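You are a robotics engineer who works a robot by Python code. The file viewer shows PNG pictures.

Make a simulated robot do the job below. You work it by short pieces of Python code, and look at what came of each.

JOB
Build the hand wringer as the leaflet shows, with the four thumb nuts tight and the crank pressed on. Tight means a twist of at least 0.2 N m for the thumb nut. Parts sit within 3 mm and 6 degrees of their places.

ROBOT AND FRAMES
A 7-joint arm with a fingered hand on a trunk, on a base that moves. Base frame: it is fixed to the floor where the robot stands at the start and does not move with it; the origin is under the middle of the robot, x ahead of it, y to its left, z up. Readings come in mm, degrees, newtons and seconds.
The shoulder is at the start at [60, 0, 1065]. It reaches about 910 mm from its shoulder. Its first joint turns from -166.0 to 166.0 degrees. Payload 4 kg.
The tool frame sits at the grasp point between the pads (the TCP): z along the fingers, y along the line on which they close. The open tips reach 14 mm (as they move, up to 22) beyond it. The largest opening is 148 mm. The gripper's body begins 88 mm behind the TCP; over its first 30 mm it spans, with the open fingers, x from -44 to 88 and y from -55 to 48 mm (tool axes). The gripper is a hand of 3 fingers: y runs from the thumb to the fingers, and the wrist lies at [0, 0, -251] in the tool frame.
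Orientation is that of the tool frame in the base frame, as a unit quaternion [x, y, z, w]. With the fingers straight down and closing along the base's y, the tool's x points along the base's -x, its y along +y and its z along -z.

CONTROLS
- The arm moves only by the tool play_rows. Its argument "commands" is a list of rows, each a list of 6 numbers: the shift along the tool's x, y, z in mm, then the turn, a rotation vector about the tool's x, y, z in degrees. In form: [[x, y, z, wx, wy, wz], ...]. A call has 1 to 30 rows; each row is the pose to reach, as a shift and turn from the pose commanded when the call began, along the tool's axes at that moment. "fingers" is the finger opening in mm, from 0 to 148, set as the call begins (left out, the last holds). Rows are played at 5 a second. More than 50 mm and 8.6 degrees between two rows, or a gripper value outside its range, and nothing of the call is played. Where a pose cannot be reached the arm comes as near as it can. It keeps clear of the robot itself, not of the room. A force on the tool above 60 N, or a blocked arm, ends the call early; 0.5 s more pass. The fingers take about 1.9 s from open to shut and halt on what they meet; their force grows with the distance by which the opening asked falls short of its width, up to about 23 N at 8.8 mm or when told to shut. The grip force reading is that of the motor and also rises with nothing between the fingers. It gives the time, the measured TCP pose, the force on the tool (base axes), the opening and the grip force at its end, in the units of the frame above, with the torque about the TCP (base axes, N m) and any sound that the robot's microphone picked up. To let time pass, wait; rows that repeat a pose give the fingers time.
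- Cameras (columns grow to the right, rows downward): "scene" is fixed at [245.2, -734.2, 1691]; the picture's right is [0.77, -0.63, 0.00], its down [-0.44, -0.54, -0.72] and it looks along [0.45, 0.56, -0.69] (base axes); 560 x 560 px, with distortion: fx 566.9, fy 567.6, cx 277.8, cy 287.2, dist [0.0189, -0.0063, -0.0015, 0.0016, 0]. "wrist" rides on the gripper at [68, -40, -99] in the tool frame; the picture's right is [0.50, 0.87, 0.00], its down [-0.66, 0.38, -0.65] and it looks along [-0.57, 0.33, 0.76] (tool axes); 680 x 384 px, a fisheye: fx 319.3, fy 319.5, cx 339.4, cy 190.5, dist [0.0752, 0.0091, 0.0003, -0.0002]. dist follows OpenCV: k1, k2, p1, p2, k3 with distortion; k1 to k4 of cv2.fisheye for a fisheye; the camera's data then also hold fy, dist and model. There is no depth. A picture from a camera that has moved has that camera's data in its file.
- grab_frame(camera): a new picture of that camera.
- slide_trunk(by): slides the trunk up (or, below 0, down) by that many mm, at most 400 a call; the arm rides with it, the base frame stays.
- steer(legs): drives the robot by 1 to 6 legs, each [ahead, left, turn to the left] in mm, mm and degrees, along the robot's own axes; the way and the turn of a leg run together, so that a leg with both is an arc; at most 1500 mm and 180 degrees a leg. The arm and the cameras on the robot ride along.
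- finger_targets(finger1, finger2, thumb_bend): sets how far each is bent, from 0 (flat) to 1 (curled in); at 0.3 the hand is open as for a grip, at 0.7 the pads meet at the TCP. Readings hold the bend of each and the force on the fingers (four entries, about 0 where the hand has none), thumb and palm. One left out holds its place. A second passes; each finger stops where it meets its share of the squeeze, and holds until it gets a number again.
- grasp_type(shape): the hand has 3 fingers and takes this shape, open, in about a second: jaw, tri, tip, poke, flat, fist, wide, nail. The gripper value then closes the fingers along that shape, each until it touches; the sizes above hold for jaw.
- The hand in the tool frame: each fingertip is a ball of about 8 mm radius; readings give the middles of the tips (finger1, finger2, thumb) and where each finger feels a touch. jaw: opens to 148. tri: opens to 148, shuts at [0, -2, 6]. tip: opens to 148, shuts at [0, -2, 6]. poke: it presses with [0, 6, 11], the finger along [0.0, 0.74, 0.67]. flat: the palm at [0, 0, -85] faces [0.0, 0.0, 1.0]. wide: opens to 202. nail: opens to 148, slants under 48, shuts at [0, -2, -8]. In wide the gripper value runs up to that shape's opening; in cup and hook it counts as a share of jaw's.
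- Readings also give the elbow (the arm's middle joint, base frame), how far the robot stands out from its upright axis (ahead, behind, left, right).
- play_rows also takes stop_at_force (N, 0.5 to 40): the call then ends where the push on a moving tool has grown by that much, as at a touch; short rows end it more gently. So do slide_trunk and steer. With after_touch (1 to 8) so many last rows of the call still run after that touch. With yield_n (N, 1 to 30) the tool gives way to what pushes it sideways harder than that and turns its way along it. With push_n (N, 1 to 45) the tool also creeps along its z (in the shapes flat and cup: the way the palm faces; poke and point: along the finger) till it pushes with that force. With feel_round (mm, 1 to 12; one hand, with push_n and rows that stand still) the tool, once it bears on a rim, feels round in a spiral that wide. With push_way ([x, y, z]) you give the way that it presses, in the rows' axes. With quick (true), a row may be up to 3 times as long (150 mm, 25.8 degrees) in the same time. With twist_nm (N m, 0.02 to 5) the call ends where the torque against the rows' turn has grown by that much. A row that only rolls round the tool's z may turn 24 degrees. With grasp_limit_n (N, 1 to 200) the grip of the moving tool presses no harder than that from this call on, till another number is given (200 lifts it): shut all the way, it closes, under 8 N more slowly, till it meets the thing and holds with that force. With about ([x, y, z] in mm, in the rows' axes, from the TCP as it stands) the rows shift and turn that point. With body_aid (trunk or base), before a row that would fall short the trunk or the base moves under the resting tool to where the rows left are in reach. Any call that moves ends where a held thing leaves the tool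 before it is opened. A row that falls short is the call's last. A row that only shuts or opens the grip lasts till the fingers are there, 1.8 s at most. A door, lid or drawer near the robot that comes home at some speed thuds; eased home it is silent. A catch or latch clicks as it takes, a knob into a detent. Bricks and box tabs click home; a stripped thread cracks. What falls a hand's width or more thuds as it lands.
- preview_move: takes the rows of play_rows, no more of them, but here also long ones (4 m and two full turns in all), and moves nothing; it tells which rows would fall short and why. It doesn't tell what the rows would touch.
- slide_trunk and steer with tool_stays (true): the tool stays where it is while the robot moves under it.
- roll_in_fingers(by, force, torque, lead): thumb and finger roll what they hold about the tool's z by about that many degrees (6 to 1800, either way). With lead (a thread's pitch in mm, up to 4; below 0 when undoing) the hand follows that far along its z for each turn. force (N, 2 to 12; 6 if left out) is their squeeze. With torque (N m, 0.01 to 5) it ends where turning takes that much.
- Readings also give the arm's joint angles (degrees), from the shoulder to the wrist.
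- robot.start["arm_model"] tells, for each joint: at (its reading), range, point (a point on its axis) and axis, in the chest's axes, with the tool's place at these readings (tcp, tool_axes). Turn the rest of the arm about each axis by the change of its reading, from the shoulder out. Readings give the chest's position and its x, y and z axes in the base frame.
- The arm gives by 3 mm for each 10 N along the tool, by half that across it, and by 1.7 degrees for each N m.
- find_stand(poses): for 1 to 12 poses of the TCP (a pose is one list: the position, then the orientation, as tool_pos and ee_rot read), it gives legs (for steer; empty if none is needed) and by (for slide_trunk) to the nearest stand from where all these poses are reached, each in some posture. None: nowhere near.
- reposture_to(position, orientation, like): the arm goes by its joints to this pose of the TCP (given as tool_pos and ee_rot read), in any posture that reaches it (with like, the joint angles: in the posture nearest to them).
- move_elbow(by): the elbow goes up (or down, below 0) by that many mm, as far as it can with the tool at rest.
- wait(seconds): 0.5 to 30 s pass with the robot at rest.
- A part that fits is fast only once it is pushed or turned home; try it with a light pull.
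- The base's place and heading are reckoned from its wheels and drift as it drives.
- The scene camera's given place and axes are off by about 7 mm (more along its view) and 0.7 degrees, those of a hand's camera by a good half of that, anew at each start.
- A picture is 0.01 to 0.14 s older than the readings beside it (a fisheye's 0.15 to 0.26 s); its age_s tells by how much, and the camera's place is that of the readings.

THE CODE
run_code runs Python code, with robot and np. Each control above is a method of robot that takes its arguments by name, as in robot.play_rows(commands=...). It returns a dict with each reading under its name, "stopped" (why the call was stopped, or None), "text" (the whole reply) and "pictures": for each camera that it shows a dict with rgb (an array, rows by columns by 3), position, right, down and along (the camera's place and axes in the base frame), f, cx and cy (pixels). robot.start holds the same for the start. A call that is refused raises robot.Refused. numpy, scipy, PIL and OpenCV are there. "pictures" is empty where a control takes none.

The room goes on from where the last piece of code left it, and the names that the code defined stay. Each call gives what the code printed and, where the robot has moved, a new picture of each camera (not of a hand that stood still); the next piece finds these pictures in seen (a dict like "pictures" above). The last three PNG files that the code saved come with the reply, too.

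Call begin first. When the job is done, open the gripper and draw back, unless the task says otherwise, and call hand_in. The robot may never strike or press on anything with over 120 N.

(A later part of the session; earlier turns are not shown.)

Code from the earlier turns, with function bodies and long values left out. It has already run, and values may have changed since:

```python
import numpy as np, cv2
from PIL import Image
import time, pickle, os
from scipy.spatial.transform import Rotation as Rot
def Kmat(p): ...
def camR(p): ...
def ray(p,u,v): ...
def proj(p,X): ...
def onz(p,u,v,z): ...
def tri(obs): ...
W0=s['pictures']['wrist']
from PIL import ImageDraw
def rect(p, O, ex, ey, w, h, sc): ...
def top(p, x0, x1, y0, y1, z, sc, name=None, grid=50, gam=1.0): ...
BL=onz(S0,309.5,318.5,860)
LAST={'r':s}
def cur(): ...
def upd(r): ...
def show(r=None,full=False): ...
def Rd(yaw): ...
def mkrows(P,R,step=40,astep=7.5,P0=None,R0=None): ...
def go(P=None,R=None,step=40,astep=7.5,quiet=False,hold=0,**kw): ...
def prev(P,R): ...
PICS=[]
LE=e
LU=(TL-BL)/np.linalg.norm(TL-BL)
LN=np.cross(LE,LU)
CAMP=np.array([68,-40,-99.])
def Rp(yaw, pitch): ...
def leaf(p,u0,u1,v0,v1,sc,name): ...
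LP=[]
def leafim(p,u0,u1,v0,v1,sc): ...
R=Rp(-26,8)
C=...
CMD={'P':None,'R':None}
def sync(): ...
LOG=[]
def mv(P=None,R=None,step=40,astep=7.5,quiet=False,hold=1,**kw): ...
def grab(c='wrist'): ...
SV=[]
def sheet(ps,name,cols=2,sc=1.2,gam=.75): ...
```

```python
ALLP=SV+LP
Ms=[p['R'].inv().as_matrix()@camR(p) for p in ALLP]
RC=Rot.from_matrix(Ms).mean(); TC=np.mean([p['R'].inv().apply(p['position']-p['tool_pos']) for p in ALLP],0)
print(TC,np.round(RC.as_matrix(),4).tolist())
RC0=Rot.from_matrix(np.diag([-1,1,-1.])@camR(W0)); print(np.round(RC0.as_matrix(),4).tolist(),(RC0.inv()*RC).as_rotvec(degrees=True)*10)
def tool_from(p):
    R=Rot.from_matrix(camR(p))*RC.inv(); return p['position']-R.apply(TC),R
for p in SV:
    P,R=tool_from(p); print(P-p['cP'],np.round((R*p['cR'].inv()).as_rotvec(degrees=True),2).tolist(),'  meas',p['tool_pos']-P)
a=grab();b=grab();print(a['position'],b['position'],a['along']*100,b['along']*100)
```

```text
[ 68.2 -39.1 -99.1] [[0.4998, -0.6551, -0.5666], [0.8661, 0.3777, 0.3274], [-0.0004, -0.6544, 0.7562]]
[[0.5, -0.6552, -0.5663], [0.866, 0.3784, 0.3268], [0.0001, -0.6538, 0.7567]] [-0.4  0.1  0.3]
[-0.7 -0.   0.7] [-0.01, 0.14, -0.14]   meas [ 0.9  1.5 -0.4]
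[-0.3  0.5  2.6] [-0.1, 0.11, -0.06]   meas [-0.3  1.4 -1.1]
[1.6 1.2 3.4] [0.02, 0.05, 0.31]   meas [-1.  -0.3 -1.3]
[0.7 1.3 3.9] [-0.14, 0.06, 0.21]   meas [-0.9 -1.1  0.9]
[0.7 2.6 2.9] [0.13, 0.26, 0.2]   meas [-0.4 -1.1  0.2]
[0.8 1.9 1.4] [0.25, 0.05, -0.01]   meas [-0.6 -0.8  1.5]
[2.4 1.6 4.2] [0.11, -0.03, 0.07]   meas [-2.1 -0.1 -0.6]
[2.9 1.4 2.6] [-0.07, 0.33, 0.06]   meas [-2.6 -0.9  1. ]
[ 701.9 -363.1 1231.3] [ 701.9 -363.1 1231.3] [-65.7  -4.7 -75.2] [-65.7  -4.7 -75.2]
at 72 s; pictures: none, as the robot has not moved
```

```python
sync()
mv([620,-200,1150],Rp(-206,15),hold=2); SV.append(grab())
for P,R in [([560,-60,1060],Rp(-206,25)),([620,40,1060],Rp(-206,25)),([760,30,1050],Rp(-206,30)),([780,-70,1050],Rp(-206,30)),([650,-20,1060],Rp(-116,0)),([600,20,1060],Rp(-26,0)),([480,-30,1060],Rp(-26,0)),([560,20,1060],Rp(60,0)),([700,-40,1060],Rp(60,0))]:
    r=mv(P,R,hold=2); SV.append(grab())
    if r['stopped']: break
sheet(SV[9:13],'a.png'); sheet(SV[13:],'b.png')
```

```text
t=73 pos [620.3, -198.3, 1149.8] yaw 154.7 z [0.262, 0.022, -0.965] F [-0.5, 0.4, -0.1] T [0.01, 0.03, 0.01] w 201.0 gf 0.0 stop: None {}
     meas-cmd [ 0.3  1.7 -0.2] [0.21, -0.22, -0.22]
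t=76 pos [561.9, -59.8, 1062.3] yaw 156.7 z [0.425, 0.035, -0.905] F [0.0, -0.3, -0.5] T [-0.01, -0.01, -0.01] w 201.0 gf 0.1 stop: None {}
     meas-cmd [1.9 0.2 2.3] [0.03, -0.22, 0.3]
t=77 pos [623.8, 41.6, 1061.5] yaw 156.4 z [0.421, 0.037, -0.906] F [-0.5, 0.1, 0.3] T [0.04, -0.01, 0.0] w 201.0 gf 0.0 stop: None {}
     meas-cmd [3.8 1.6 1.5] [0.26, -0.0, 0.01]
t=78 pos [763.3, 27.2, 1052.1] yaw 157.6 z [0.501, 0.041, -0.865] F [-0.2, -0.9, 0.1] T [-0.02, -0.02, -0.05] w 201.0 gf 0.0 stop: None {}
     meas-cmd [ 3.3 -2.8  2.1] [0.13, -0.16, 0.06]
t=80 pos [781.5, -70.2, 1052.1] yaw 157.6 z [0.503, 0.04, -0.863] F [0.0, 0.0, 0.0] T [-0.01, 0.01, -0.02] w 201.0 gf 0.1 stop: None {}
     meas-cmd [ 1.5 -0.2  2.1] [0.11, -0.29, 0.03]
t=83 pos [651.6, -19.4, 1060.4] yaw -115.6 z [0.002, 0.008, -1.0] F [0.5, 0.2, -0.3] T [0.03, -0.03, -0.01] w 201.0 gf 0.0 stop: None {}
     meas-cmd [1.6 0.6 0.4] [0.47, -0.11, 0.42]
t=86 pos [602.6, 19.0, 1061.3] yaw -25.9 z [0.005, 0.003, -1.0] F [-0.5, -0.1, -0.5] T [0.0, 0.0, -0.01] w 201.0 gf 0.0 stop: None {}
     meas-cmd [ 2.6 -1.   1.3] [0.17, -0.27, 0.12]
t=88 pos [479.5, -29.8, 1060.5] yaw -26.0 z [0.001, 0.006, -1.0] F [-0.9, -0.5, 0.4] T [0.03, 0.01, -0.01] w 201.1 gf 0.0 stop: None {}
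     meas-cmd [-0.5  0.2  0.5] [0.34, -0.08, -0.02]
t=90 pos [562.2, 20.5, 1059.6] yaw 60.1 z [0.004, 0.0, -1.0] F [-0.9, 0.2, -0.4] T [0.04, 0.06, 0.0] w 201.1 gf 0.0 stop: None {}
     meas-cmd [ 2.2  0.5 -0.4] [0.02, -0.26, 0.1]
t=92 pos [701.1, -40.6, 1060.8] yaw 59.8 z [0.002, 0.001, -1.0] F [-0.8, 0.0, -0.3] T [0.01, 0.0, -0.02] w 201.1 gf 0.1 stop: None {}
     meas-cmd [ 1.1 -0.6  0.8] [0.06, -0.1, -0.16]
at 92 s; pictures: scene, wrist, a.png, b.png
```

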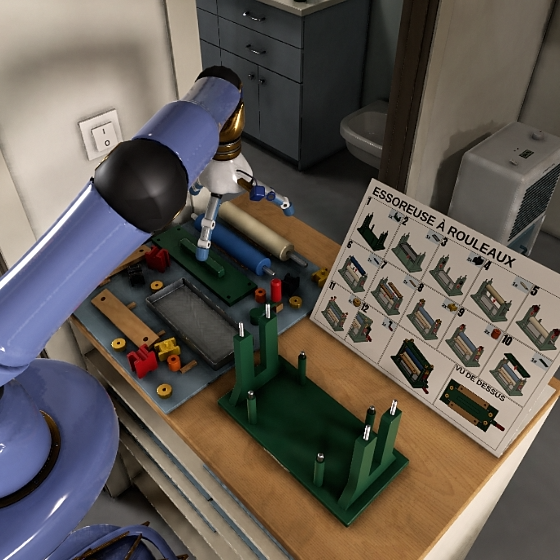

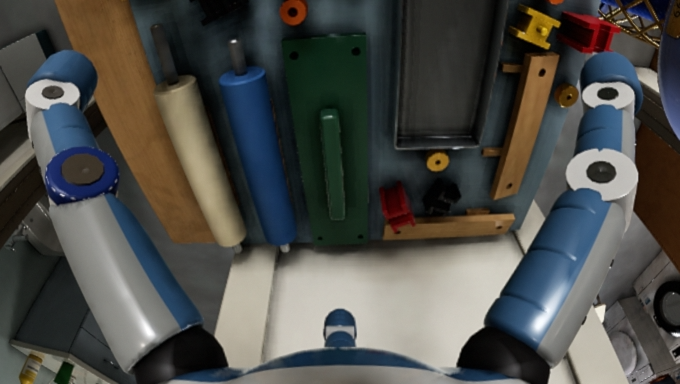

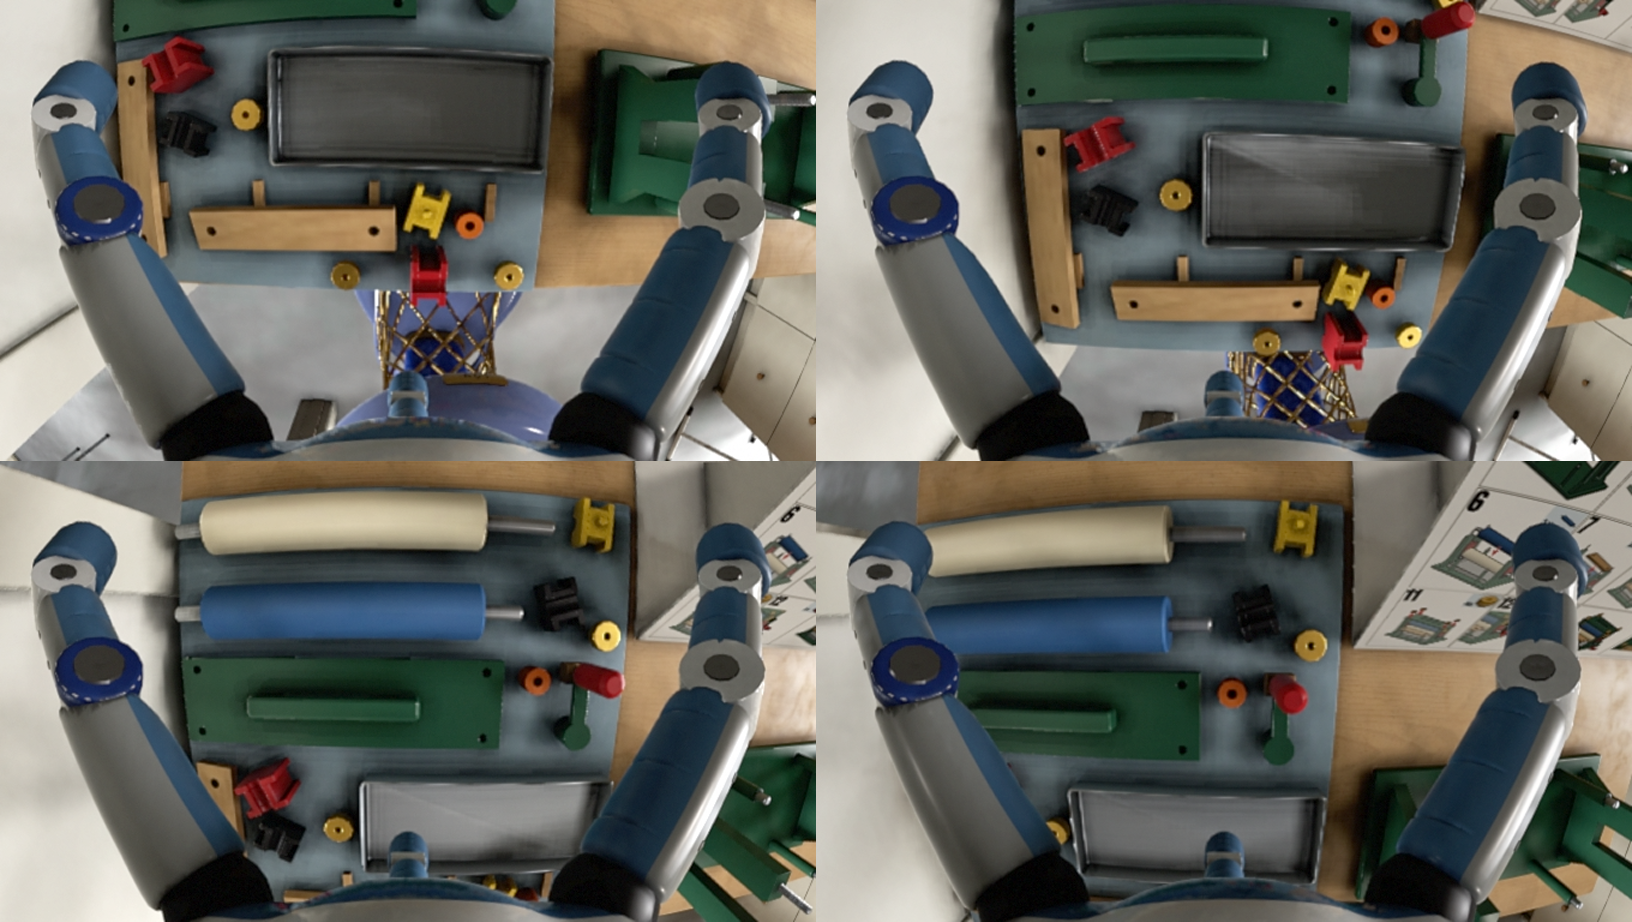

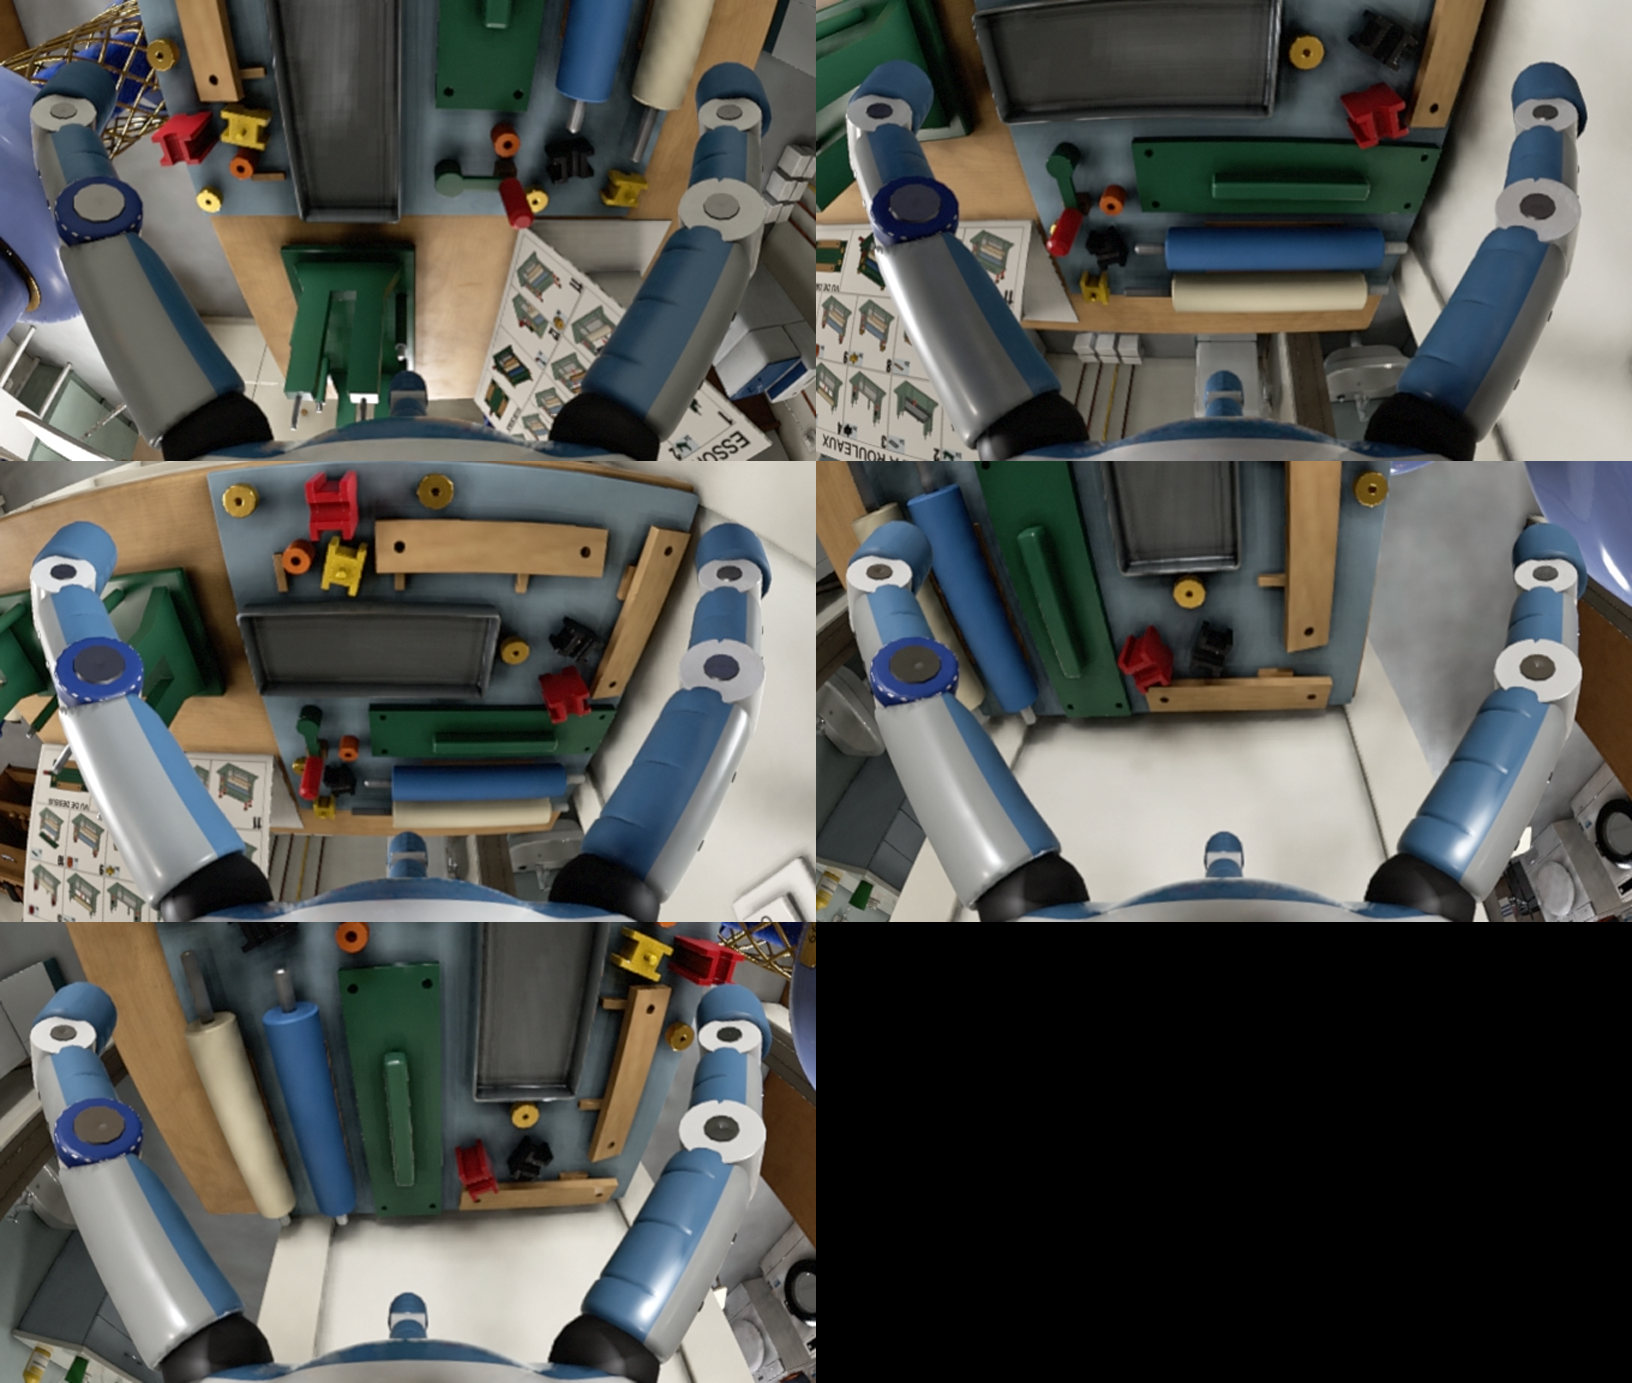

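```python
from scipy.optimize import least_squares
from scipy.sparse import lil_matrix
def rays_cam(p,uv):
    uv=np.atleast_2d(uv).astype(float); x=(uv[:,0]-p['cx'])/p['f']; y=(uv[:,1]-p['cy'])/p['fy']; td=np.maximum(np.hypot(x,y),1e-9); k=p['dist']; t=td.copy()
    for _ in range(10):
        t-=(t*(1+k[0]*t**2+k[1]*t**4+k[2]*t**6+k[3]*t**8)-td)/(1+3*k[0]*t**2+5*k[1]*t**4+7*k[2]*t**6+9*k[3]*t**8)
    return np.stack([x/td*np.sin(t),y/td*np.sin(t),np.cos(t)],1)
MASKW=np.ones((384,680),np.uint8)*255
cv2.fillPoly(MASKW,[np.array([[15,45],[100,45],[130,190],[225,335],[460,335],[555,190],[570,45],[655,45],[650,220],[570,384],[110,384],[30,220]])],0)
cv2.rectangle(MASKW,(315,300),(365,384),0,-1)
MASKW2=MASKW.copy(); cv2.fillPoly(MASKW2,[np.array([[100,45],[130,190],[225,335],[315,335],[315,300],[365,300],[365,335],[460,335],[555,190],[570,45]])],255)
MASKW=MASKW2
sift=cv2.SIFT_create(contrastThreshold=0.012,edgeThreshold=8)
PLANES={'T':(np.array([980,260,868.]),np.array([0,-1.,0]),np.array([-1.,0,0]),880,580),'L':(BL+LU*300,LE,-LU,420,300)}
def feats(p,pl,mask=MASKW,sc=1.6):
    O,ex,ey,w,h=PLANES[pl]
    i,j=np.meshgrid(np.arange(int(w*sc)),np.arange(int(h*sc)))
    X=O+i.reshape(-1,1)/sc*ex+j.reshape(-1,1)/sc*ey
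    uv=proj(p,X).astype(np.float32); U=uv[:,0].reshape(i.shape);V=uv[:,1].reshape(i.shape)
    g=cv2.cvtColor((255*(p['rgb']/255.)**.7).astype(np.uint8),cv2.COLOR_RGB2GRAY)
    im=cv2.remap(g,U,V,cv2.INTER_CUBIC); m=cv2.remap(mask,U,V,cv2.INTER_NEAREST)
    m[(np.linalg.norm(X-p['position'],axis=1).reshape(i.shape))>480]=0
    m=cv2.erode(m,np.ones((13,13),np.uint8))
    kp,de=sift.detectAndCompute(im,m)
    if de is None: return None
    k=np.array([q.pt for q in kp]); sz=np.array([q.size for q in kp]); ok=sz<14
    Xk=O+k[:,:1]/sc*ex+k[:,1:]/sc*ey
    return dict(X=Xk[ok],uv=proj(p,Xk[ok]),de=de[ok],ang=np.array([q.angle for q in kp])[ok])
t0=time.time()
FE=[{pl:feats(p,pl) for pl in PLANES} for p in SV]
print([[0 if f[pl] is None else len(f[pl]['X']) for pl in PLANES] for f in FE],time.time()-t0)
def match(fa,fb,rad=9):
    if fa is None or fb is None or len(fa['X'])<2 or len(fb['X'])<2: return []
    D=np.linalg.norm(fa['X'][:,None]-fb['X'][None],axis=2)
    dd=np.sqrt(np.maximum((fa['de']**2).sum(1)[:,None]+(fb['de']**2).sum(1)[None]-2*fa['de']@fb['de'].T,0))
    da=np.abs((fa['ang'][:,None]-fb['ang'][None]+180)%360-180)
    dd2=np.where((D<rad)&(da<25),dd,1e9); out=[]
    for i in range(len(dd2)):
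        j=dd2[i].argmin()
        if dd2[i,j]<230 and dd2[:,j].argmin()==i: out.append((i,j))
    return out
par={}
def find(x):
    while par.setdefault(x,x)!=x: x=par[x]
    return x
for a in range(len(SV)):
    for b in range(a+1,len(SV)):
        for pl in PLANES:
            for i,j in match(FE[a][pl],FE[b][pl]): par[find((a,pl,i))]=find((b,pl,j))
tr={}
for x in list(par): tr.setdefault(find(x),[]).append(x)
TR=[t for t in tr.values() if len(set(x[0] for x in t))==len(t) and len(t)>=2]
print(len(TR),np.bincount([len(t) for t in TR]),np.bincount([x[0] for t in TR for x in t]))
```

```text
[[256, 1155], [300, 465], [350, 528], [673, 721], [390, 1450], [352, 622], [446, 107], [406, 0], [564, 0], [847, 0], [901, 51], [632, 31], [684, 281], [849, 243], [478, 29], [662, 0], [454, 0], [743, 0]] 101.82620573043823
1341 [  0   0 843 300 125  52  16   5] [594 318 262 240 556 303  74  28  50 143 158  90 155 209  75  55  87  80]
at 92 s; pictures: none, as the robot has not moved
```

```python
RC=RC0; TC=np.array([68.2,-39.4,-99.1])
def prior(p):
    P,R=tool_from(p); return (P+p['tool_pos'])/2,Rot.concatenate([R,p['R']]).mean()
def make_obs(TR,FE,ps):
    ti=[];ci=[];dc=[]
    for k,t in enumerate(TR):
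        for a,pl,i in t: ti.append(k);ci.append(a);dc.append(FE[a][pl]['uv'][i])
    return np.array(ti),np.array(ci),rays_cam(ps[0],np.array(dc))
ti,ci,dc=make_obs(TR,FE,SV)
PR=[prior(p) for p in SV]; P0=np.array([a for a,b in PR]); R0=Rot.concatenate([b for a,b in PR])
def cams(x):
    he=x[:6]; c=x[6:].reshape(-1,6)
    Rt=Rot.from_rotvec(c[:,3:],degrees=True)*R0; Pt=P0+c[:,:3]
    Rc=Rt*(Rot.from_rotvec(he[3:],degrees=True)*RC); Pc=Pt+Rt.apply(TC+he[:3])
    return Pc,Rc.as_matrix(),Pt,Rt
def trires(Pc,Rc,ti,ci,dc):
    d=np.einsum('nij,nj->ni',Rc[ci],dc); o=Pc[ci]; M=np.eye(3)-d[:,:,None]*d[:,None,:]; n=ti.max()+1
    Mo=np.einsum('nij,nj->ni',M,o)
    A=np.stack([np.bincount(ti,M.reshape(-1,9)[:,k],n) for k in range(9)],1).reshape(-1,3,3)+1e-9*np.eye(3)
    b=np.stack([np.bincount(ti,Mo[:,k],n) for k in range(3)],1)
    X=np.linalg.solve(A,b[...,None])[...,0]; v=X[ti]-o; v/=np.linalg.norm(v,axis=1)[:,None]
    return X,(v-d)*319
def res(x,ti,ci,dc,sig=.5):
    Pc,Rc,_,_=cams(x); X,e=trires(Pc,Rc,ti,ci,dc); c=x[6:].reshape(-1,6)
    n=np.linalg.norm(e,axis=1)/sig; w=np.sqrt(np.log1p(n**2)+1e-12)/(n+1e-6)
    return np.r_[(e*w[:,None]/sig).ravel(),(c[:,:3]/.6).ravel(),(c[:,3:]/.1).ravel(),x[:3]/4,x[3:6]/.4]
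x=np.zeros(6+6*len(SV)); t0=time.time()
sol=least_squares(res,x,args=(ti,ci,dc,1.5),max_nfev=8); x=sol.x
X,e=trires(*cams(x)[:2],ti,ci,dc); en=np.linalg.norm(e,axis=1); print(np.percentile(en,[25,50,75,90]),time.time()-t0)
bad=np.zeros(len(TR),bool); bad[ti[en>1.2]]=True
TR2=[t for t,b in zip(TR,bad) if not b]; ti,ci,dc=make_obs(TR2,FE,SV)
sol=least_squares(res,x,args=(ti,ci,dc,.4),max_nfev=8); x=sol.x
X,e=trires(*cams(x)[:2],ti,ci,dc); en=np.linalg.norm(e,axis=1); print(len(TR2),np.round(np.percentile(en,[25,50,75,90]),2).tolist(),time.time()-t0)
cov=np.linalg.inv(sol.jac.T@sol.jac); print('hand-eye',np.round(x[:6],2).tolist(),np.round(np.sqrt(np.diag(cov))[:6],2).tolist())
_,_,Pt,Rt=cams(x)
for k,p in enumerate(SV):
    P,R=tool_from(p); print(k,'meas',p['tool_pos']-Pt[k],'cam',P-Pt[k],'cmd',p['cP']-Pt[k],np.round(x[6:].reshape(-1,6)[k,3:],2).tolist())
```

```text
[0.1 0.3 0.5 1.1] 3.6750640869140625
1184 [0.08, 0.16, 0.31, 0.52] 6.337507486343384
hand-eye [5.07, -2.94, -8.39, -0.17, -0.2, 0.03] [0.31, 0.29, 1.1, 0.04, 0.04, 0.06]
0 meas [ 0.7  0.2 -1. ] cam [-0.  -1.1 -0.5] cmd [ 0.5 -1.3 -1.3] [0.04, 0.1, -0.05]
1 meas [-0.1 -0.1 -0.4] cam [ 0.3 -1.2  0.7] cmd [ 0.5 -2.  -1.9] [0.04, -0.15, -0.0]
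2 meas [-0.1  0.9 -1.3] cam [0.8 1.6 0.1] cmd [-0.7  0.  -3.4] [0.02, -0.02, -0.3]
3 meas [-0.6 -0.1  0.8] cam [ 0.1  1.2 -0. ] cmd [-0.4 -0.3 -4. ] [-0.11, 0.05, -0.06]
4 meas [-1.  -0.5  0.2] cam [-0.3  0.7  0.1] cmd [-1.3 -2.  -2.9] [-0.01, 0.09, 0.37]
5 meas [-1.  -1.   0.8] cam [-0.1 -0.5 -0.6] cmd [-1.2 -2.1 -2.1] [-0.09, -0.04, 0.35]
6 meas [-0.9 -0.1 -0. ] cam [ 1.2 -0.3  0.7] cmd [-1.2 -1.6 -3.6] [0.04, -0.0, -0.19]
7 meas [-1.1 -0.8  0.6] cam [ 1.3 -0.2 -0.3] cmd [-1.4 -1.3 -3. ] [0.08, -0.01, 0.02]
8 meas [ 1.3  0.4 -0.2] cam [ 1.   1.4 -0. ] cmd [ 1.  -1.3  0. ] [-0.09, 0.12, 0.12]
9 meas [ 0.8 -1.2 -0.1] cam [ 0.1  0.3 -0.6] cmd [-1.1 -1.4 -2.4] [0.03, 0.03, 0.15]
10 meas [ 0.3 -0.1  0.2] cam [-0.   1.2  1.1] cmd [-3.5 -1.7 -1.3] [-0.14, 0.01, 0.07]
11 meas [-0.9 -1.  -1. ] cam [-0.4  1.  -0.3] cmd [-4.2  1.8 -3.1] [0.02, -0.03, 0.1]
12 meas [ 0.2 -0.8  0.4] cam [-0.3 -1.   0.8] cmd [-1.3 -0.6 -1.7] [0.01, -0.03, 0.08]
13 meas [-0.7  0.6 -0.6] cam [ 0.4  0.  -0.2] cmd [-2.3  0.  -1. ] [0.09, -0.1, -0.42]
14 meas [-0.5  0.2 -0.3] cam [-0.7  1.2  0.5] cmd [-3.1  1.2 -1.6] [0.01, 0.02, -0.47]
15 meas [-0.1 -0.4 -0.2] cam [0.5 0.3 0.5] cmd [ 0.4 -0.6 -0.7] [-0.02, 0.02, 0.11]
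16 meas [-0.  -0.6 -0.7] cam [-0.  -0.3  0.9] cmd [-2.2 -1.1 -0.3] [0.02, 0.01, 0.13]
17 meas [-0.2  0.  -0.1] cam [-0.   0.2 -0.2] cmd [-1.3  0.6 -0.9] [0.06, -0.02, 0.0]
at 92 s; pictures: none, as the robot has not moved
```

```python
HE=x[:6].copy(); TCc=TC+HE[:3]; RCc=Rot.from_rotvec(HE[3:],degrees=True)*RC
def setpose(p,Pt,Rt):
    q=dict(p); M=(Rt*RCc).as_matrix(); q['position']=Pt+Rt.apply(TCc); q['right'],q['down'],q['along']=M.T; q['P']=np.array(Pt); q['Rt']=Rt; q['raw']=p.get('raw',p); return q
def cal(p): return setpose(p,*prior(p))
CV=[setpose(p,Pt[k],Rt[k]) for k,p in enumerate(SV)]
isT=np.array([t[0][1]=='T' and len(t)>=3 for t in TR2]); XT=X[isT]
wood=XT[(XT[:,1]<-195)&(np.abs(XT[:,2]-862)<12)&(XT[:,0]<775)&((XT[:,0]<520)|(XT[:,0]>710)|(XT[:,1]<-535))]
print(len(wood),np.percentile(wood[:,2],[10,25,50,75,90]))
print(np.histogram(XT[XT[:,1]>-170][:,2],np.arange(850,900,2)))
def crop(p,u0,v0,w,h,sc,pts=None,gam=.7,lines=None,tick=True):
    im=(255*(p['rgb']/255.)**gam).astype(np.uint8)
    M=np.array([[sc,0,-u0*sc],[0,sc,-v0*sc]],float)
    I=Image.fromarray(cv2.warpAffine(im,M,(int(w*sc),int(h*sc)),flags=cv2.INTER_CUBIC)); d=ImageDraw.Draw(I,'RGBA')
    if pts is not None:
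        for u,v in proj(p,pts):
            a,b=(u-u0)*sc,(v-v0)*sc; d.ellipse([a-2,b-2,a+2,b+2],fill=(255,0,255,255))
    for L in (lines or []):
        q=(proj(p,L)-[u0,v0])*sc; d.line([tuple(t) for t in q],fill=(255,0,255,220),width=1)
    if tick:
        st=10 if sc>=4 else 20
        for u in range(int(np.ceil(u0/st))*st,int(u0+w),st): d.line([((u-u0)*sc,0),((u-u0)*sc,6)],fill=(255,255,0,255)); d.text(((u-u0)*sc+2,5),str(u),fill=(255,255,0,255))
        for v in range(int(np.ceil(v0/st))*st,int(v0+h),st): d.line([(0,(v-v0)*sc),(6,(v-v0)*sc)],fill=(255,255,0,255)); d.text((7,(v-v0)*sc-4),str(v),fill=(255,255,0,255))
    return I
def sph(p,c,r):
    d=c-p['position']; d/=np.linalg.norm(d); a=np.cross(d,[0.3,.2,1]); a/=np.linalg.norm(a); b=np.cross(d,a); t=np.linspace(0,2*np.pi,40)[:,None]
    return c+r*(np.cos(t)*a+np.sin(t)*b)
def tipsW(p): return p['P']+p['Rt'].apply(np.array(p['r']['fingertips']))
p=CV[7]; crop(p,0,0,680,384,2.4,lines=[sph(p,c,8) for c in tipsW(p)]).save('a.png')
```

```text
2 [860.4 860.7 861.3 861.8 862.2]
(array([0, 0, 0, 0, 0, 0, 1, 0, 0, 0, 3, 1, 2, 1, 2, 8, 7, 4, 3, 5, 1, 0, 0, 0]), array([850, 852, 854, 856, 858, 860, 862, 864, 866, 868, 870, 872, 874, 876, 878, 880, 882, 884, 886, 888, 890, 892, 894, 896, 898]))
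at 92 s; pictures: a.png
```

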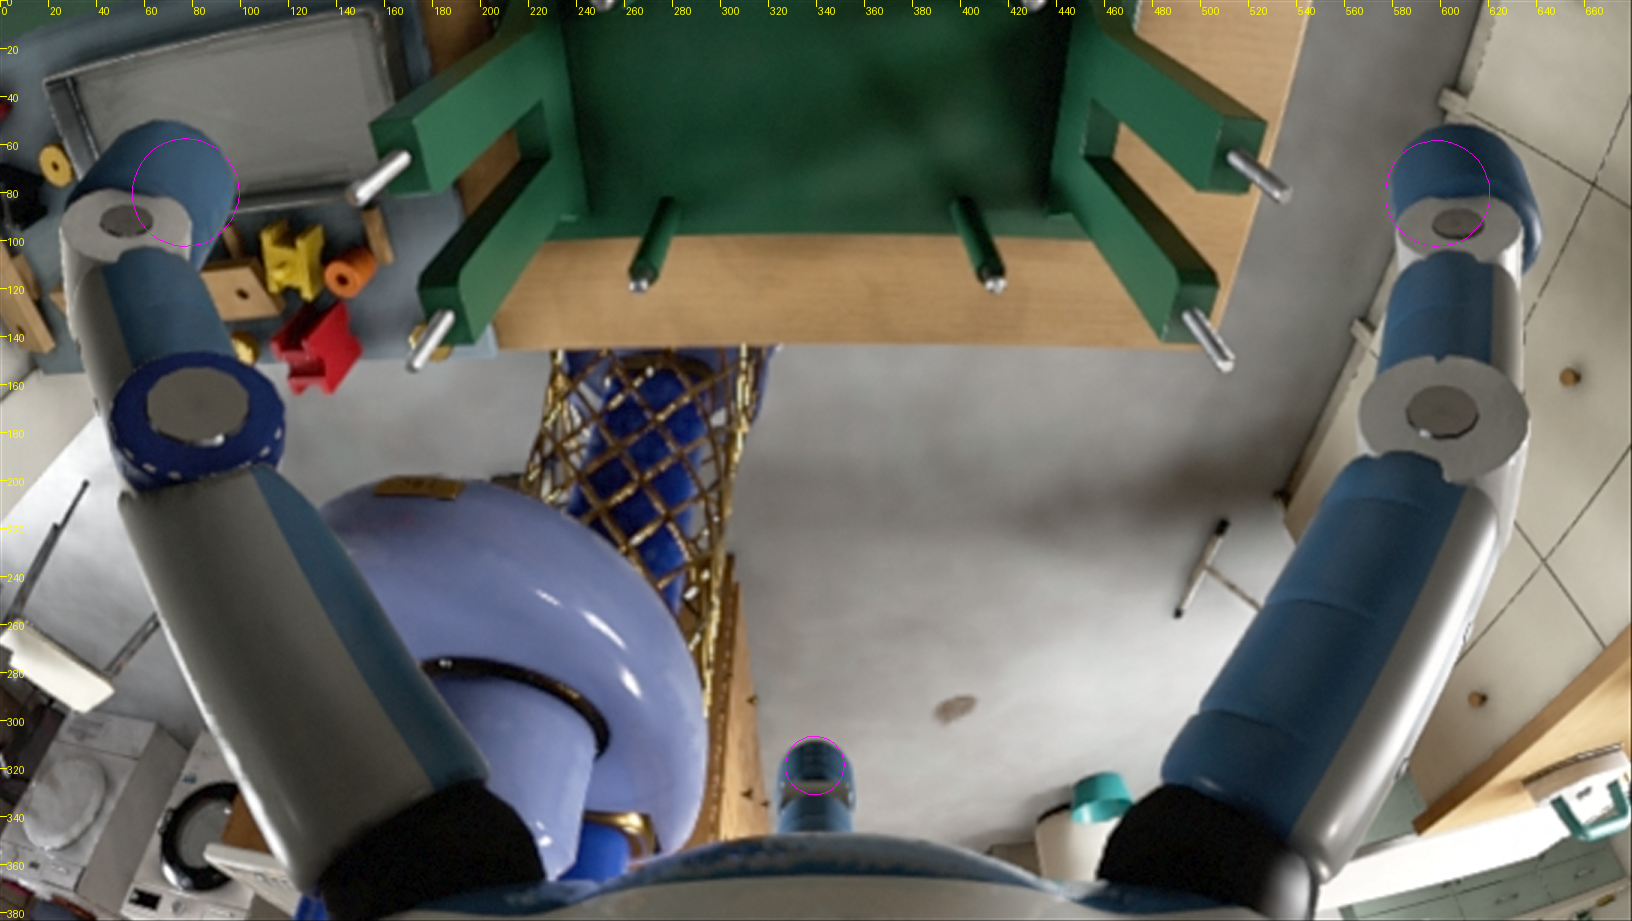

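```python
crop(CV[1],140,0,400,210,4).save('a.png')
def hcat(Is):
    h=max(i.height for i in Is); O=Image.new('RGB',(sum(i.width for i in Is),h)); x=0
    for i in Is: O.paste(i,(x,0)); x+=i.width
    return O
def vcat(Is):
    w=max(i.width for i in Is); O=Image.new('RGB',(w,sum(i.height for i in Is))); y=0
    for i in Is: O.paste(i,(0,y)); y+=i.height
    return O
hcat([crop(CV[3],280,50,150,160,5.5),crop(CV[5],255,60,150,160,5.5)]).save('b.png')
crop(CV[7],140,0,400,170,4).save('c.png')
```

```text
at 92 s; pictures: a.png, b.png, c.png
```

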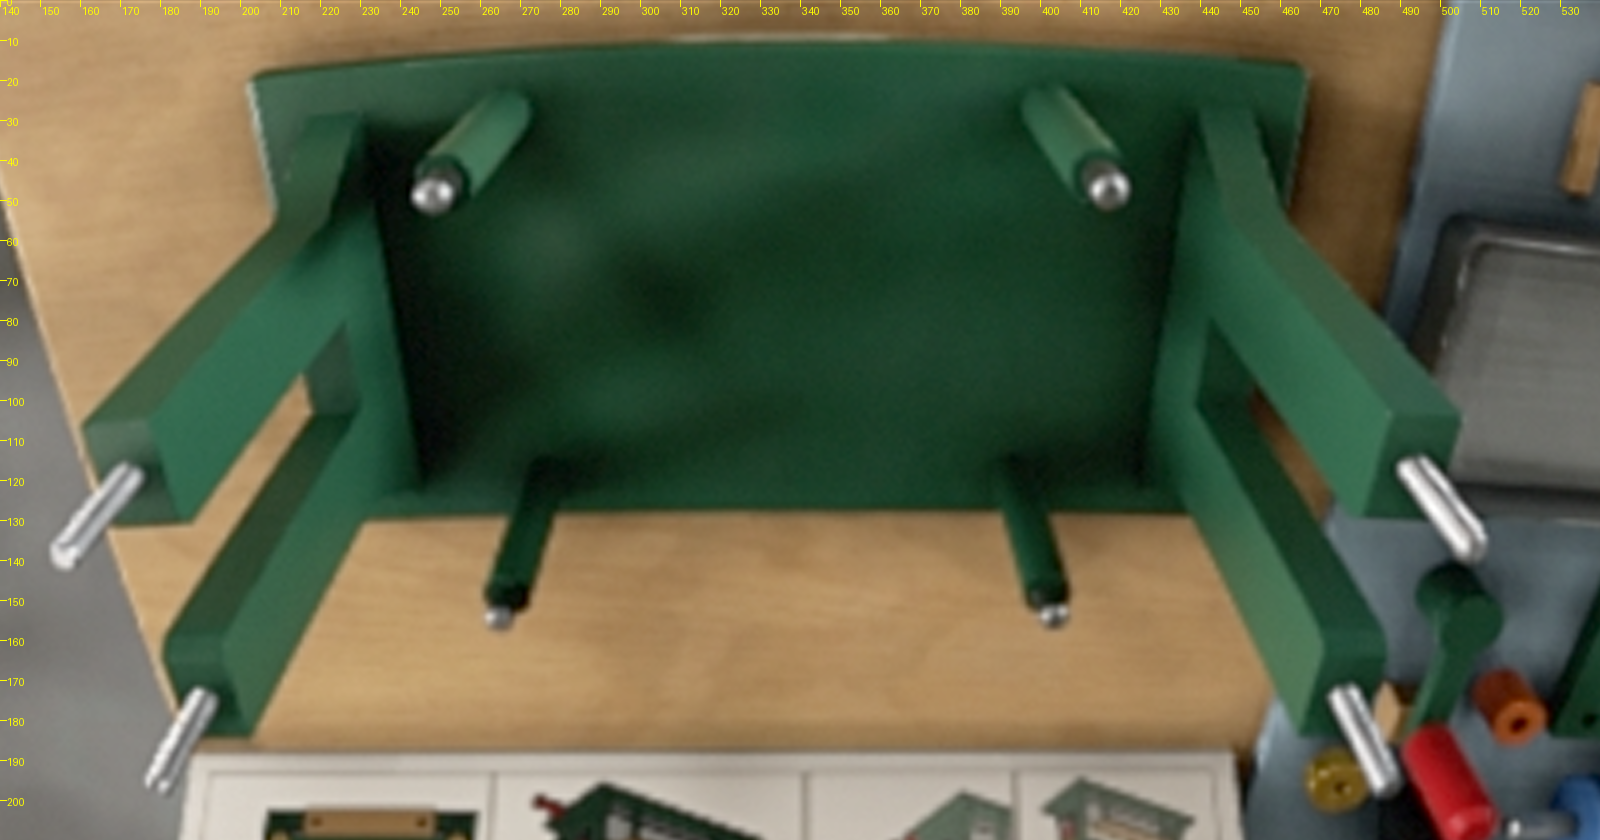

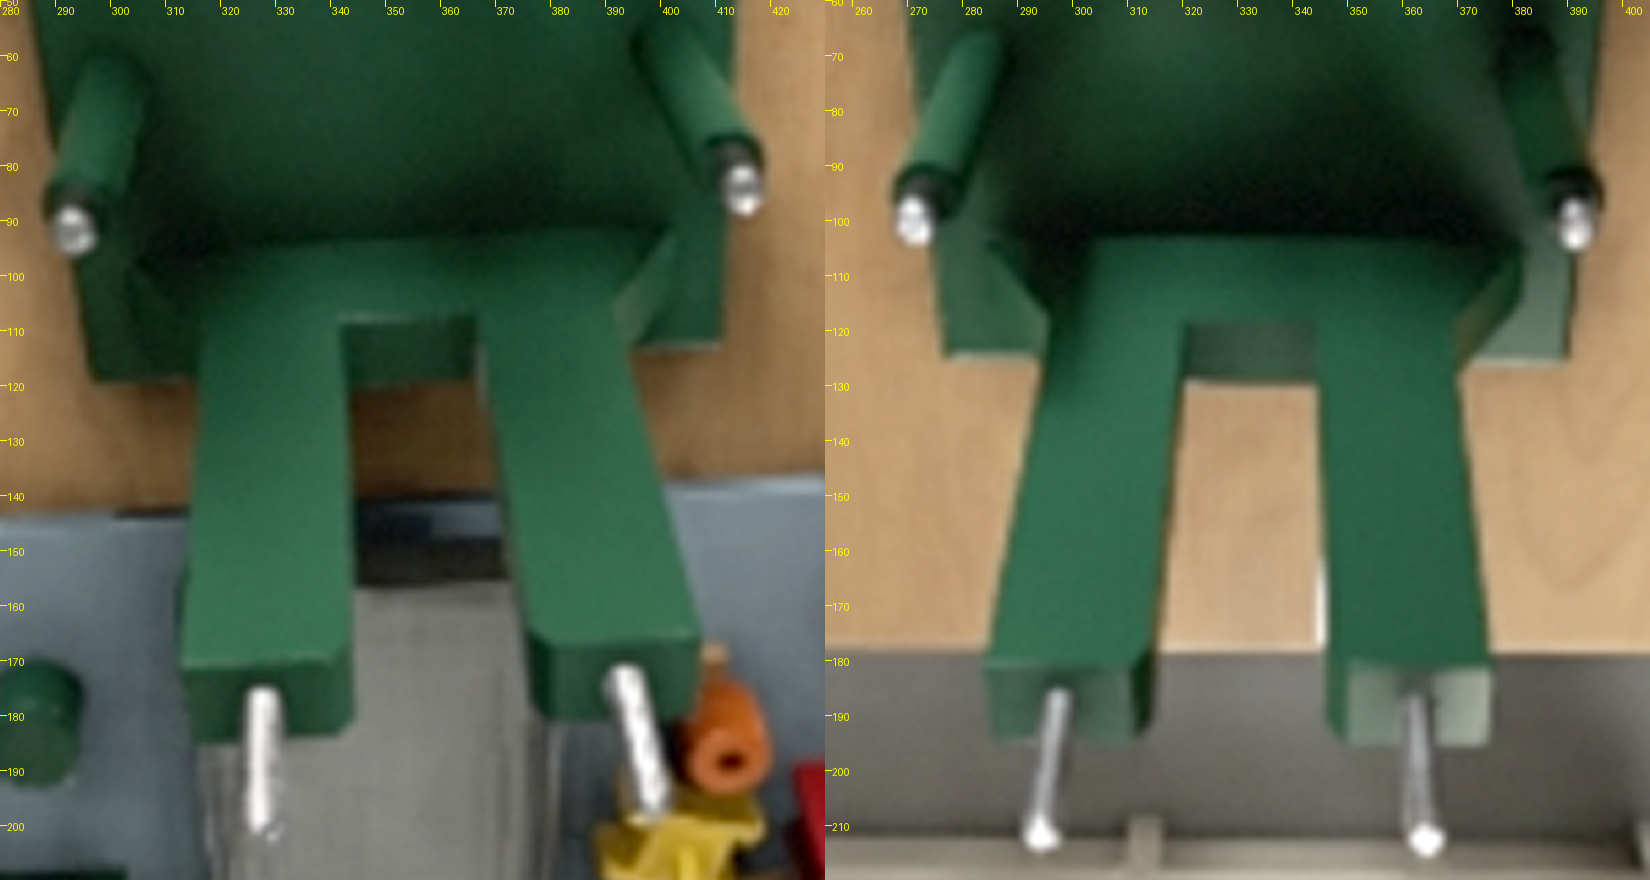

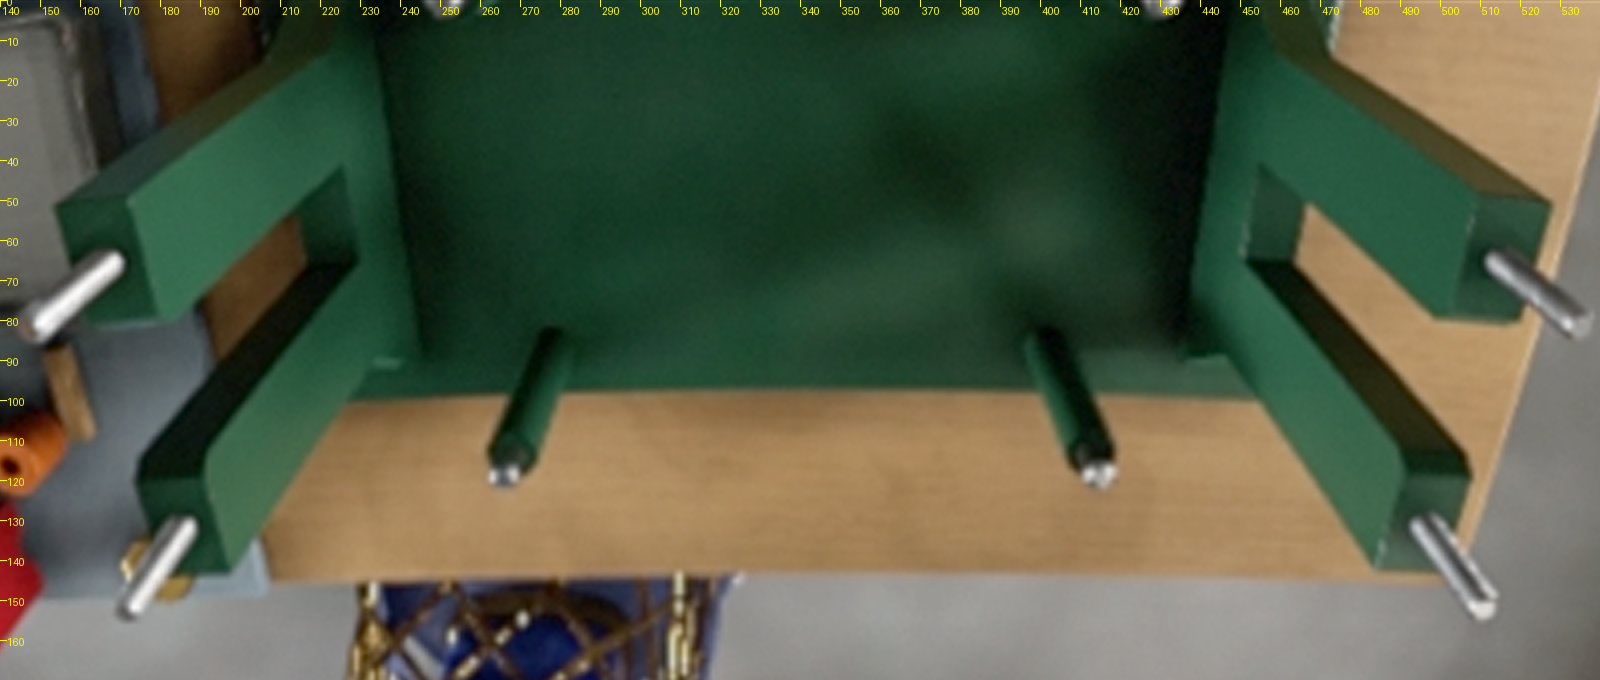

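```python
A=lambda X,Y:(CV[1],140+X/4,Y/4); Cc=lambda X,Y:(CV[7],140+X/4,Y/4); B1=lambda X,Y:(CV[3],280+X/5.5,50+Y/5.5); B2=lambda X,Y:(CV[5],255+(X-825)/5.5,60+Y/5.5)
D={'sbRN':[A(128,475),Cc(1422,525),B2(1059,697)],'sbRF':[A(203,697),Cc(1497,263),B2(1413,698)],'sbLN':[A(1412,468),Cc(186,526),B1(623,678)],'sbLF':[A(1342,695),Cc(112,263),B1(262,698)],
'stRN':[A(63,555),Cc(1483,607),B2(1041,835)],'stRF':[A(160,783),Cc(1578,322),B2(1426,840)],'stLN':[A(1472,545),Cc(130,608),B1(655,812)],'stLF':[A(1386,783),Cc(38,322),B1(263,828)],
'pRN':[A(432,193),Cc(1099,474),B2(914,225)],'pRF':[A(499,618),B2(1575,229)],'pLN':[A(1109,188),Cc(503,476),B1(743,193)],'pLF':[A(1053,614),B1(72,233)],
'slRN':[A(345,318),Cc(1246,259),B2(1186,323)],'slRF':[A(358,408),Cc(1259,164),B2(1318,324)],'slLN':[A(1210,315),Cc(357,262),B1(474,316)],'slLF':[A(1198,403),Cc(343,166),B1(340,323)],
'bRN':[A(250,76),B2(943,358)],'bLN':[A(1306,68),B1(720,347)]}
Q={k:tri(v) for k,v in D.items()}
cen=np.mean([Q[k][0] for k in Q if k[0]=='s'],0); v=sum((Q[k][0]*(1 if k[-2]=='L' else -1)) for k in Q if k[0]=='s')
FY=np.degrees(np.arctan2(-v[0],v[1])); FO=np.array([cen[0],cen[1],860.]); print(FO,FY)
def f2w(q): return FO+Rot.from_euler('z',FY,degrees=True).apply(np.array(q,float))
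def w2f(q): return Rot.from_euler('z',-FY,degrees=True).apply(np.array(q,float)-FO)
for k in Q: print(k,Q[k][0],w2f(Q[k][0]),Q[k][1])
```

```text
[ 611.5 -370.8  860. ] 4.16750130286043
sbRN [ 592.4 -497.2 1027.9] [ -28.2 -124.7  167.9] [1.1 0.6 1.6]
sbRF [ 648.4 -493.3 1027.8] [  27.9 -124.8  167.8] [1.2 0.2 1.4]
sbLN [ 574.6 -248.2 1028.5] [-27.9 125.  168.5] [0.9 0.5 0.7]
sbLF [ 630.4 -244.5 1028.8] [ 28.1 124.6 168.8] [1.  0.6 0.6]
stRN [ 592.6 -497.9 1057.4] [ -28.  -125.4  197.4] [0.6 0.5 1. ]
stRF [ 648.9 -493.9 1056.8] [  28.4 -125.5  196.8] [0.4 0.4 0.5]
stLN [ 574.1 -247.9 1057.8] [-28.3 125.3 197.8] [0.4 1.  0.9]
stLF [ 630.3 -244.1 1057.3] [ 28.  125.  197.3] [1.  1.3 1.2]
pRN [ 558.9 -449.6  956.2] [-58.2 -74.8  96.2] [0.3 0.3 0.6]
pRF [ 674.5 -441.   957.9] [ 57.7 -74.6  97.9] [0. 0.]
pLN [ 548.1 -299.6  957. ] [-58.1  75.6  97. ] [0.1 0.1 0.2]
pLF [ 663.9 -291.4  956.8] [58.1 75.3 96.8] [0.1 0.1]
slRN [ 606.6 -488.9  914.4] [ -13.4 -117.4   54.4] [0.7 0.9 0.4]
slRF [ 633.3 -486.6  915.8] [  13.4 -117.1   55.8] [0.5 0.3 0.5]
slLN [ 589.7 -254.5  916.2] [-13.3 117.5  56.2] [0.2 0.3 0.5]
slLF [ 616.3 -252.5  915.9] [ 13.4 117.6  55.9] [1.  0.6 0.9]
bRN [ 547.9 -522.7  875.1] [ -74.5 -146.9   15.1] [0.2 0.2]
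bLN [ 527.  -227.1  873.1] [-73.9 149.4  13.1] [0. 0.]
at 92 s; pictures: none, as the robot has not moved
```

```python
RF=Rot.from_euler('z',FY,degrees=True)
def ftop(p,x0,x1,y0,y1,z,sc,grid=10,gam=.7,lines=None,pts=None):
    im=rect(p,f2w([x1,y1,z]),RF.apply([0,-1,0]),RF.apply([-1,0,0]),y1-y0,x1-x0,sc)
    I=Image.fromarray((255*(im/255.)**gam).astype(np.uint8)); d=ImageDraw.Draw(I,'RGBA')
    if grid:
        for x in np.arange(np.ceil(x0/grid)*grid,x1+1,grid):
            d.line([(0,(x1-x)*sc),(I.width,(x1-x)*sc)],fill=(0,255,255,40)); d.text((2,(x1-x)*sc),'%d'%x,fill=(255,255,0,255))
        for y in np.arange(np.ceil(y0/grid)*grid,y1+1,grid):
            d.line([((y1-y)*sc,0),((y1-y)*sc,I.height)],fill=(0,255,255,40)); d.text(((y1-y)*sc+2,2),'%d'%y,fill=(255,255,0,255))
    for L in (lines or []): d.line([((y1-q[1])*sc,(x1-q[0])*sc) for q in L],fill=(255,0,255,220))
    return I
crop(CV[9],90,0,400,270,4).save('a.png')
crop(CV[11],140,10,400,340,4).save('b.png')
crop(CV[15],170,0,420,290,4).save('c.png')
```

```text
at 92 s; pictures: a.png, b.png, c.png
```

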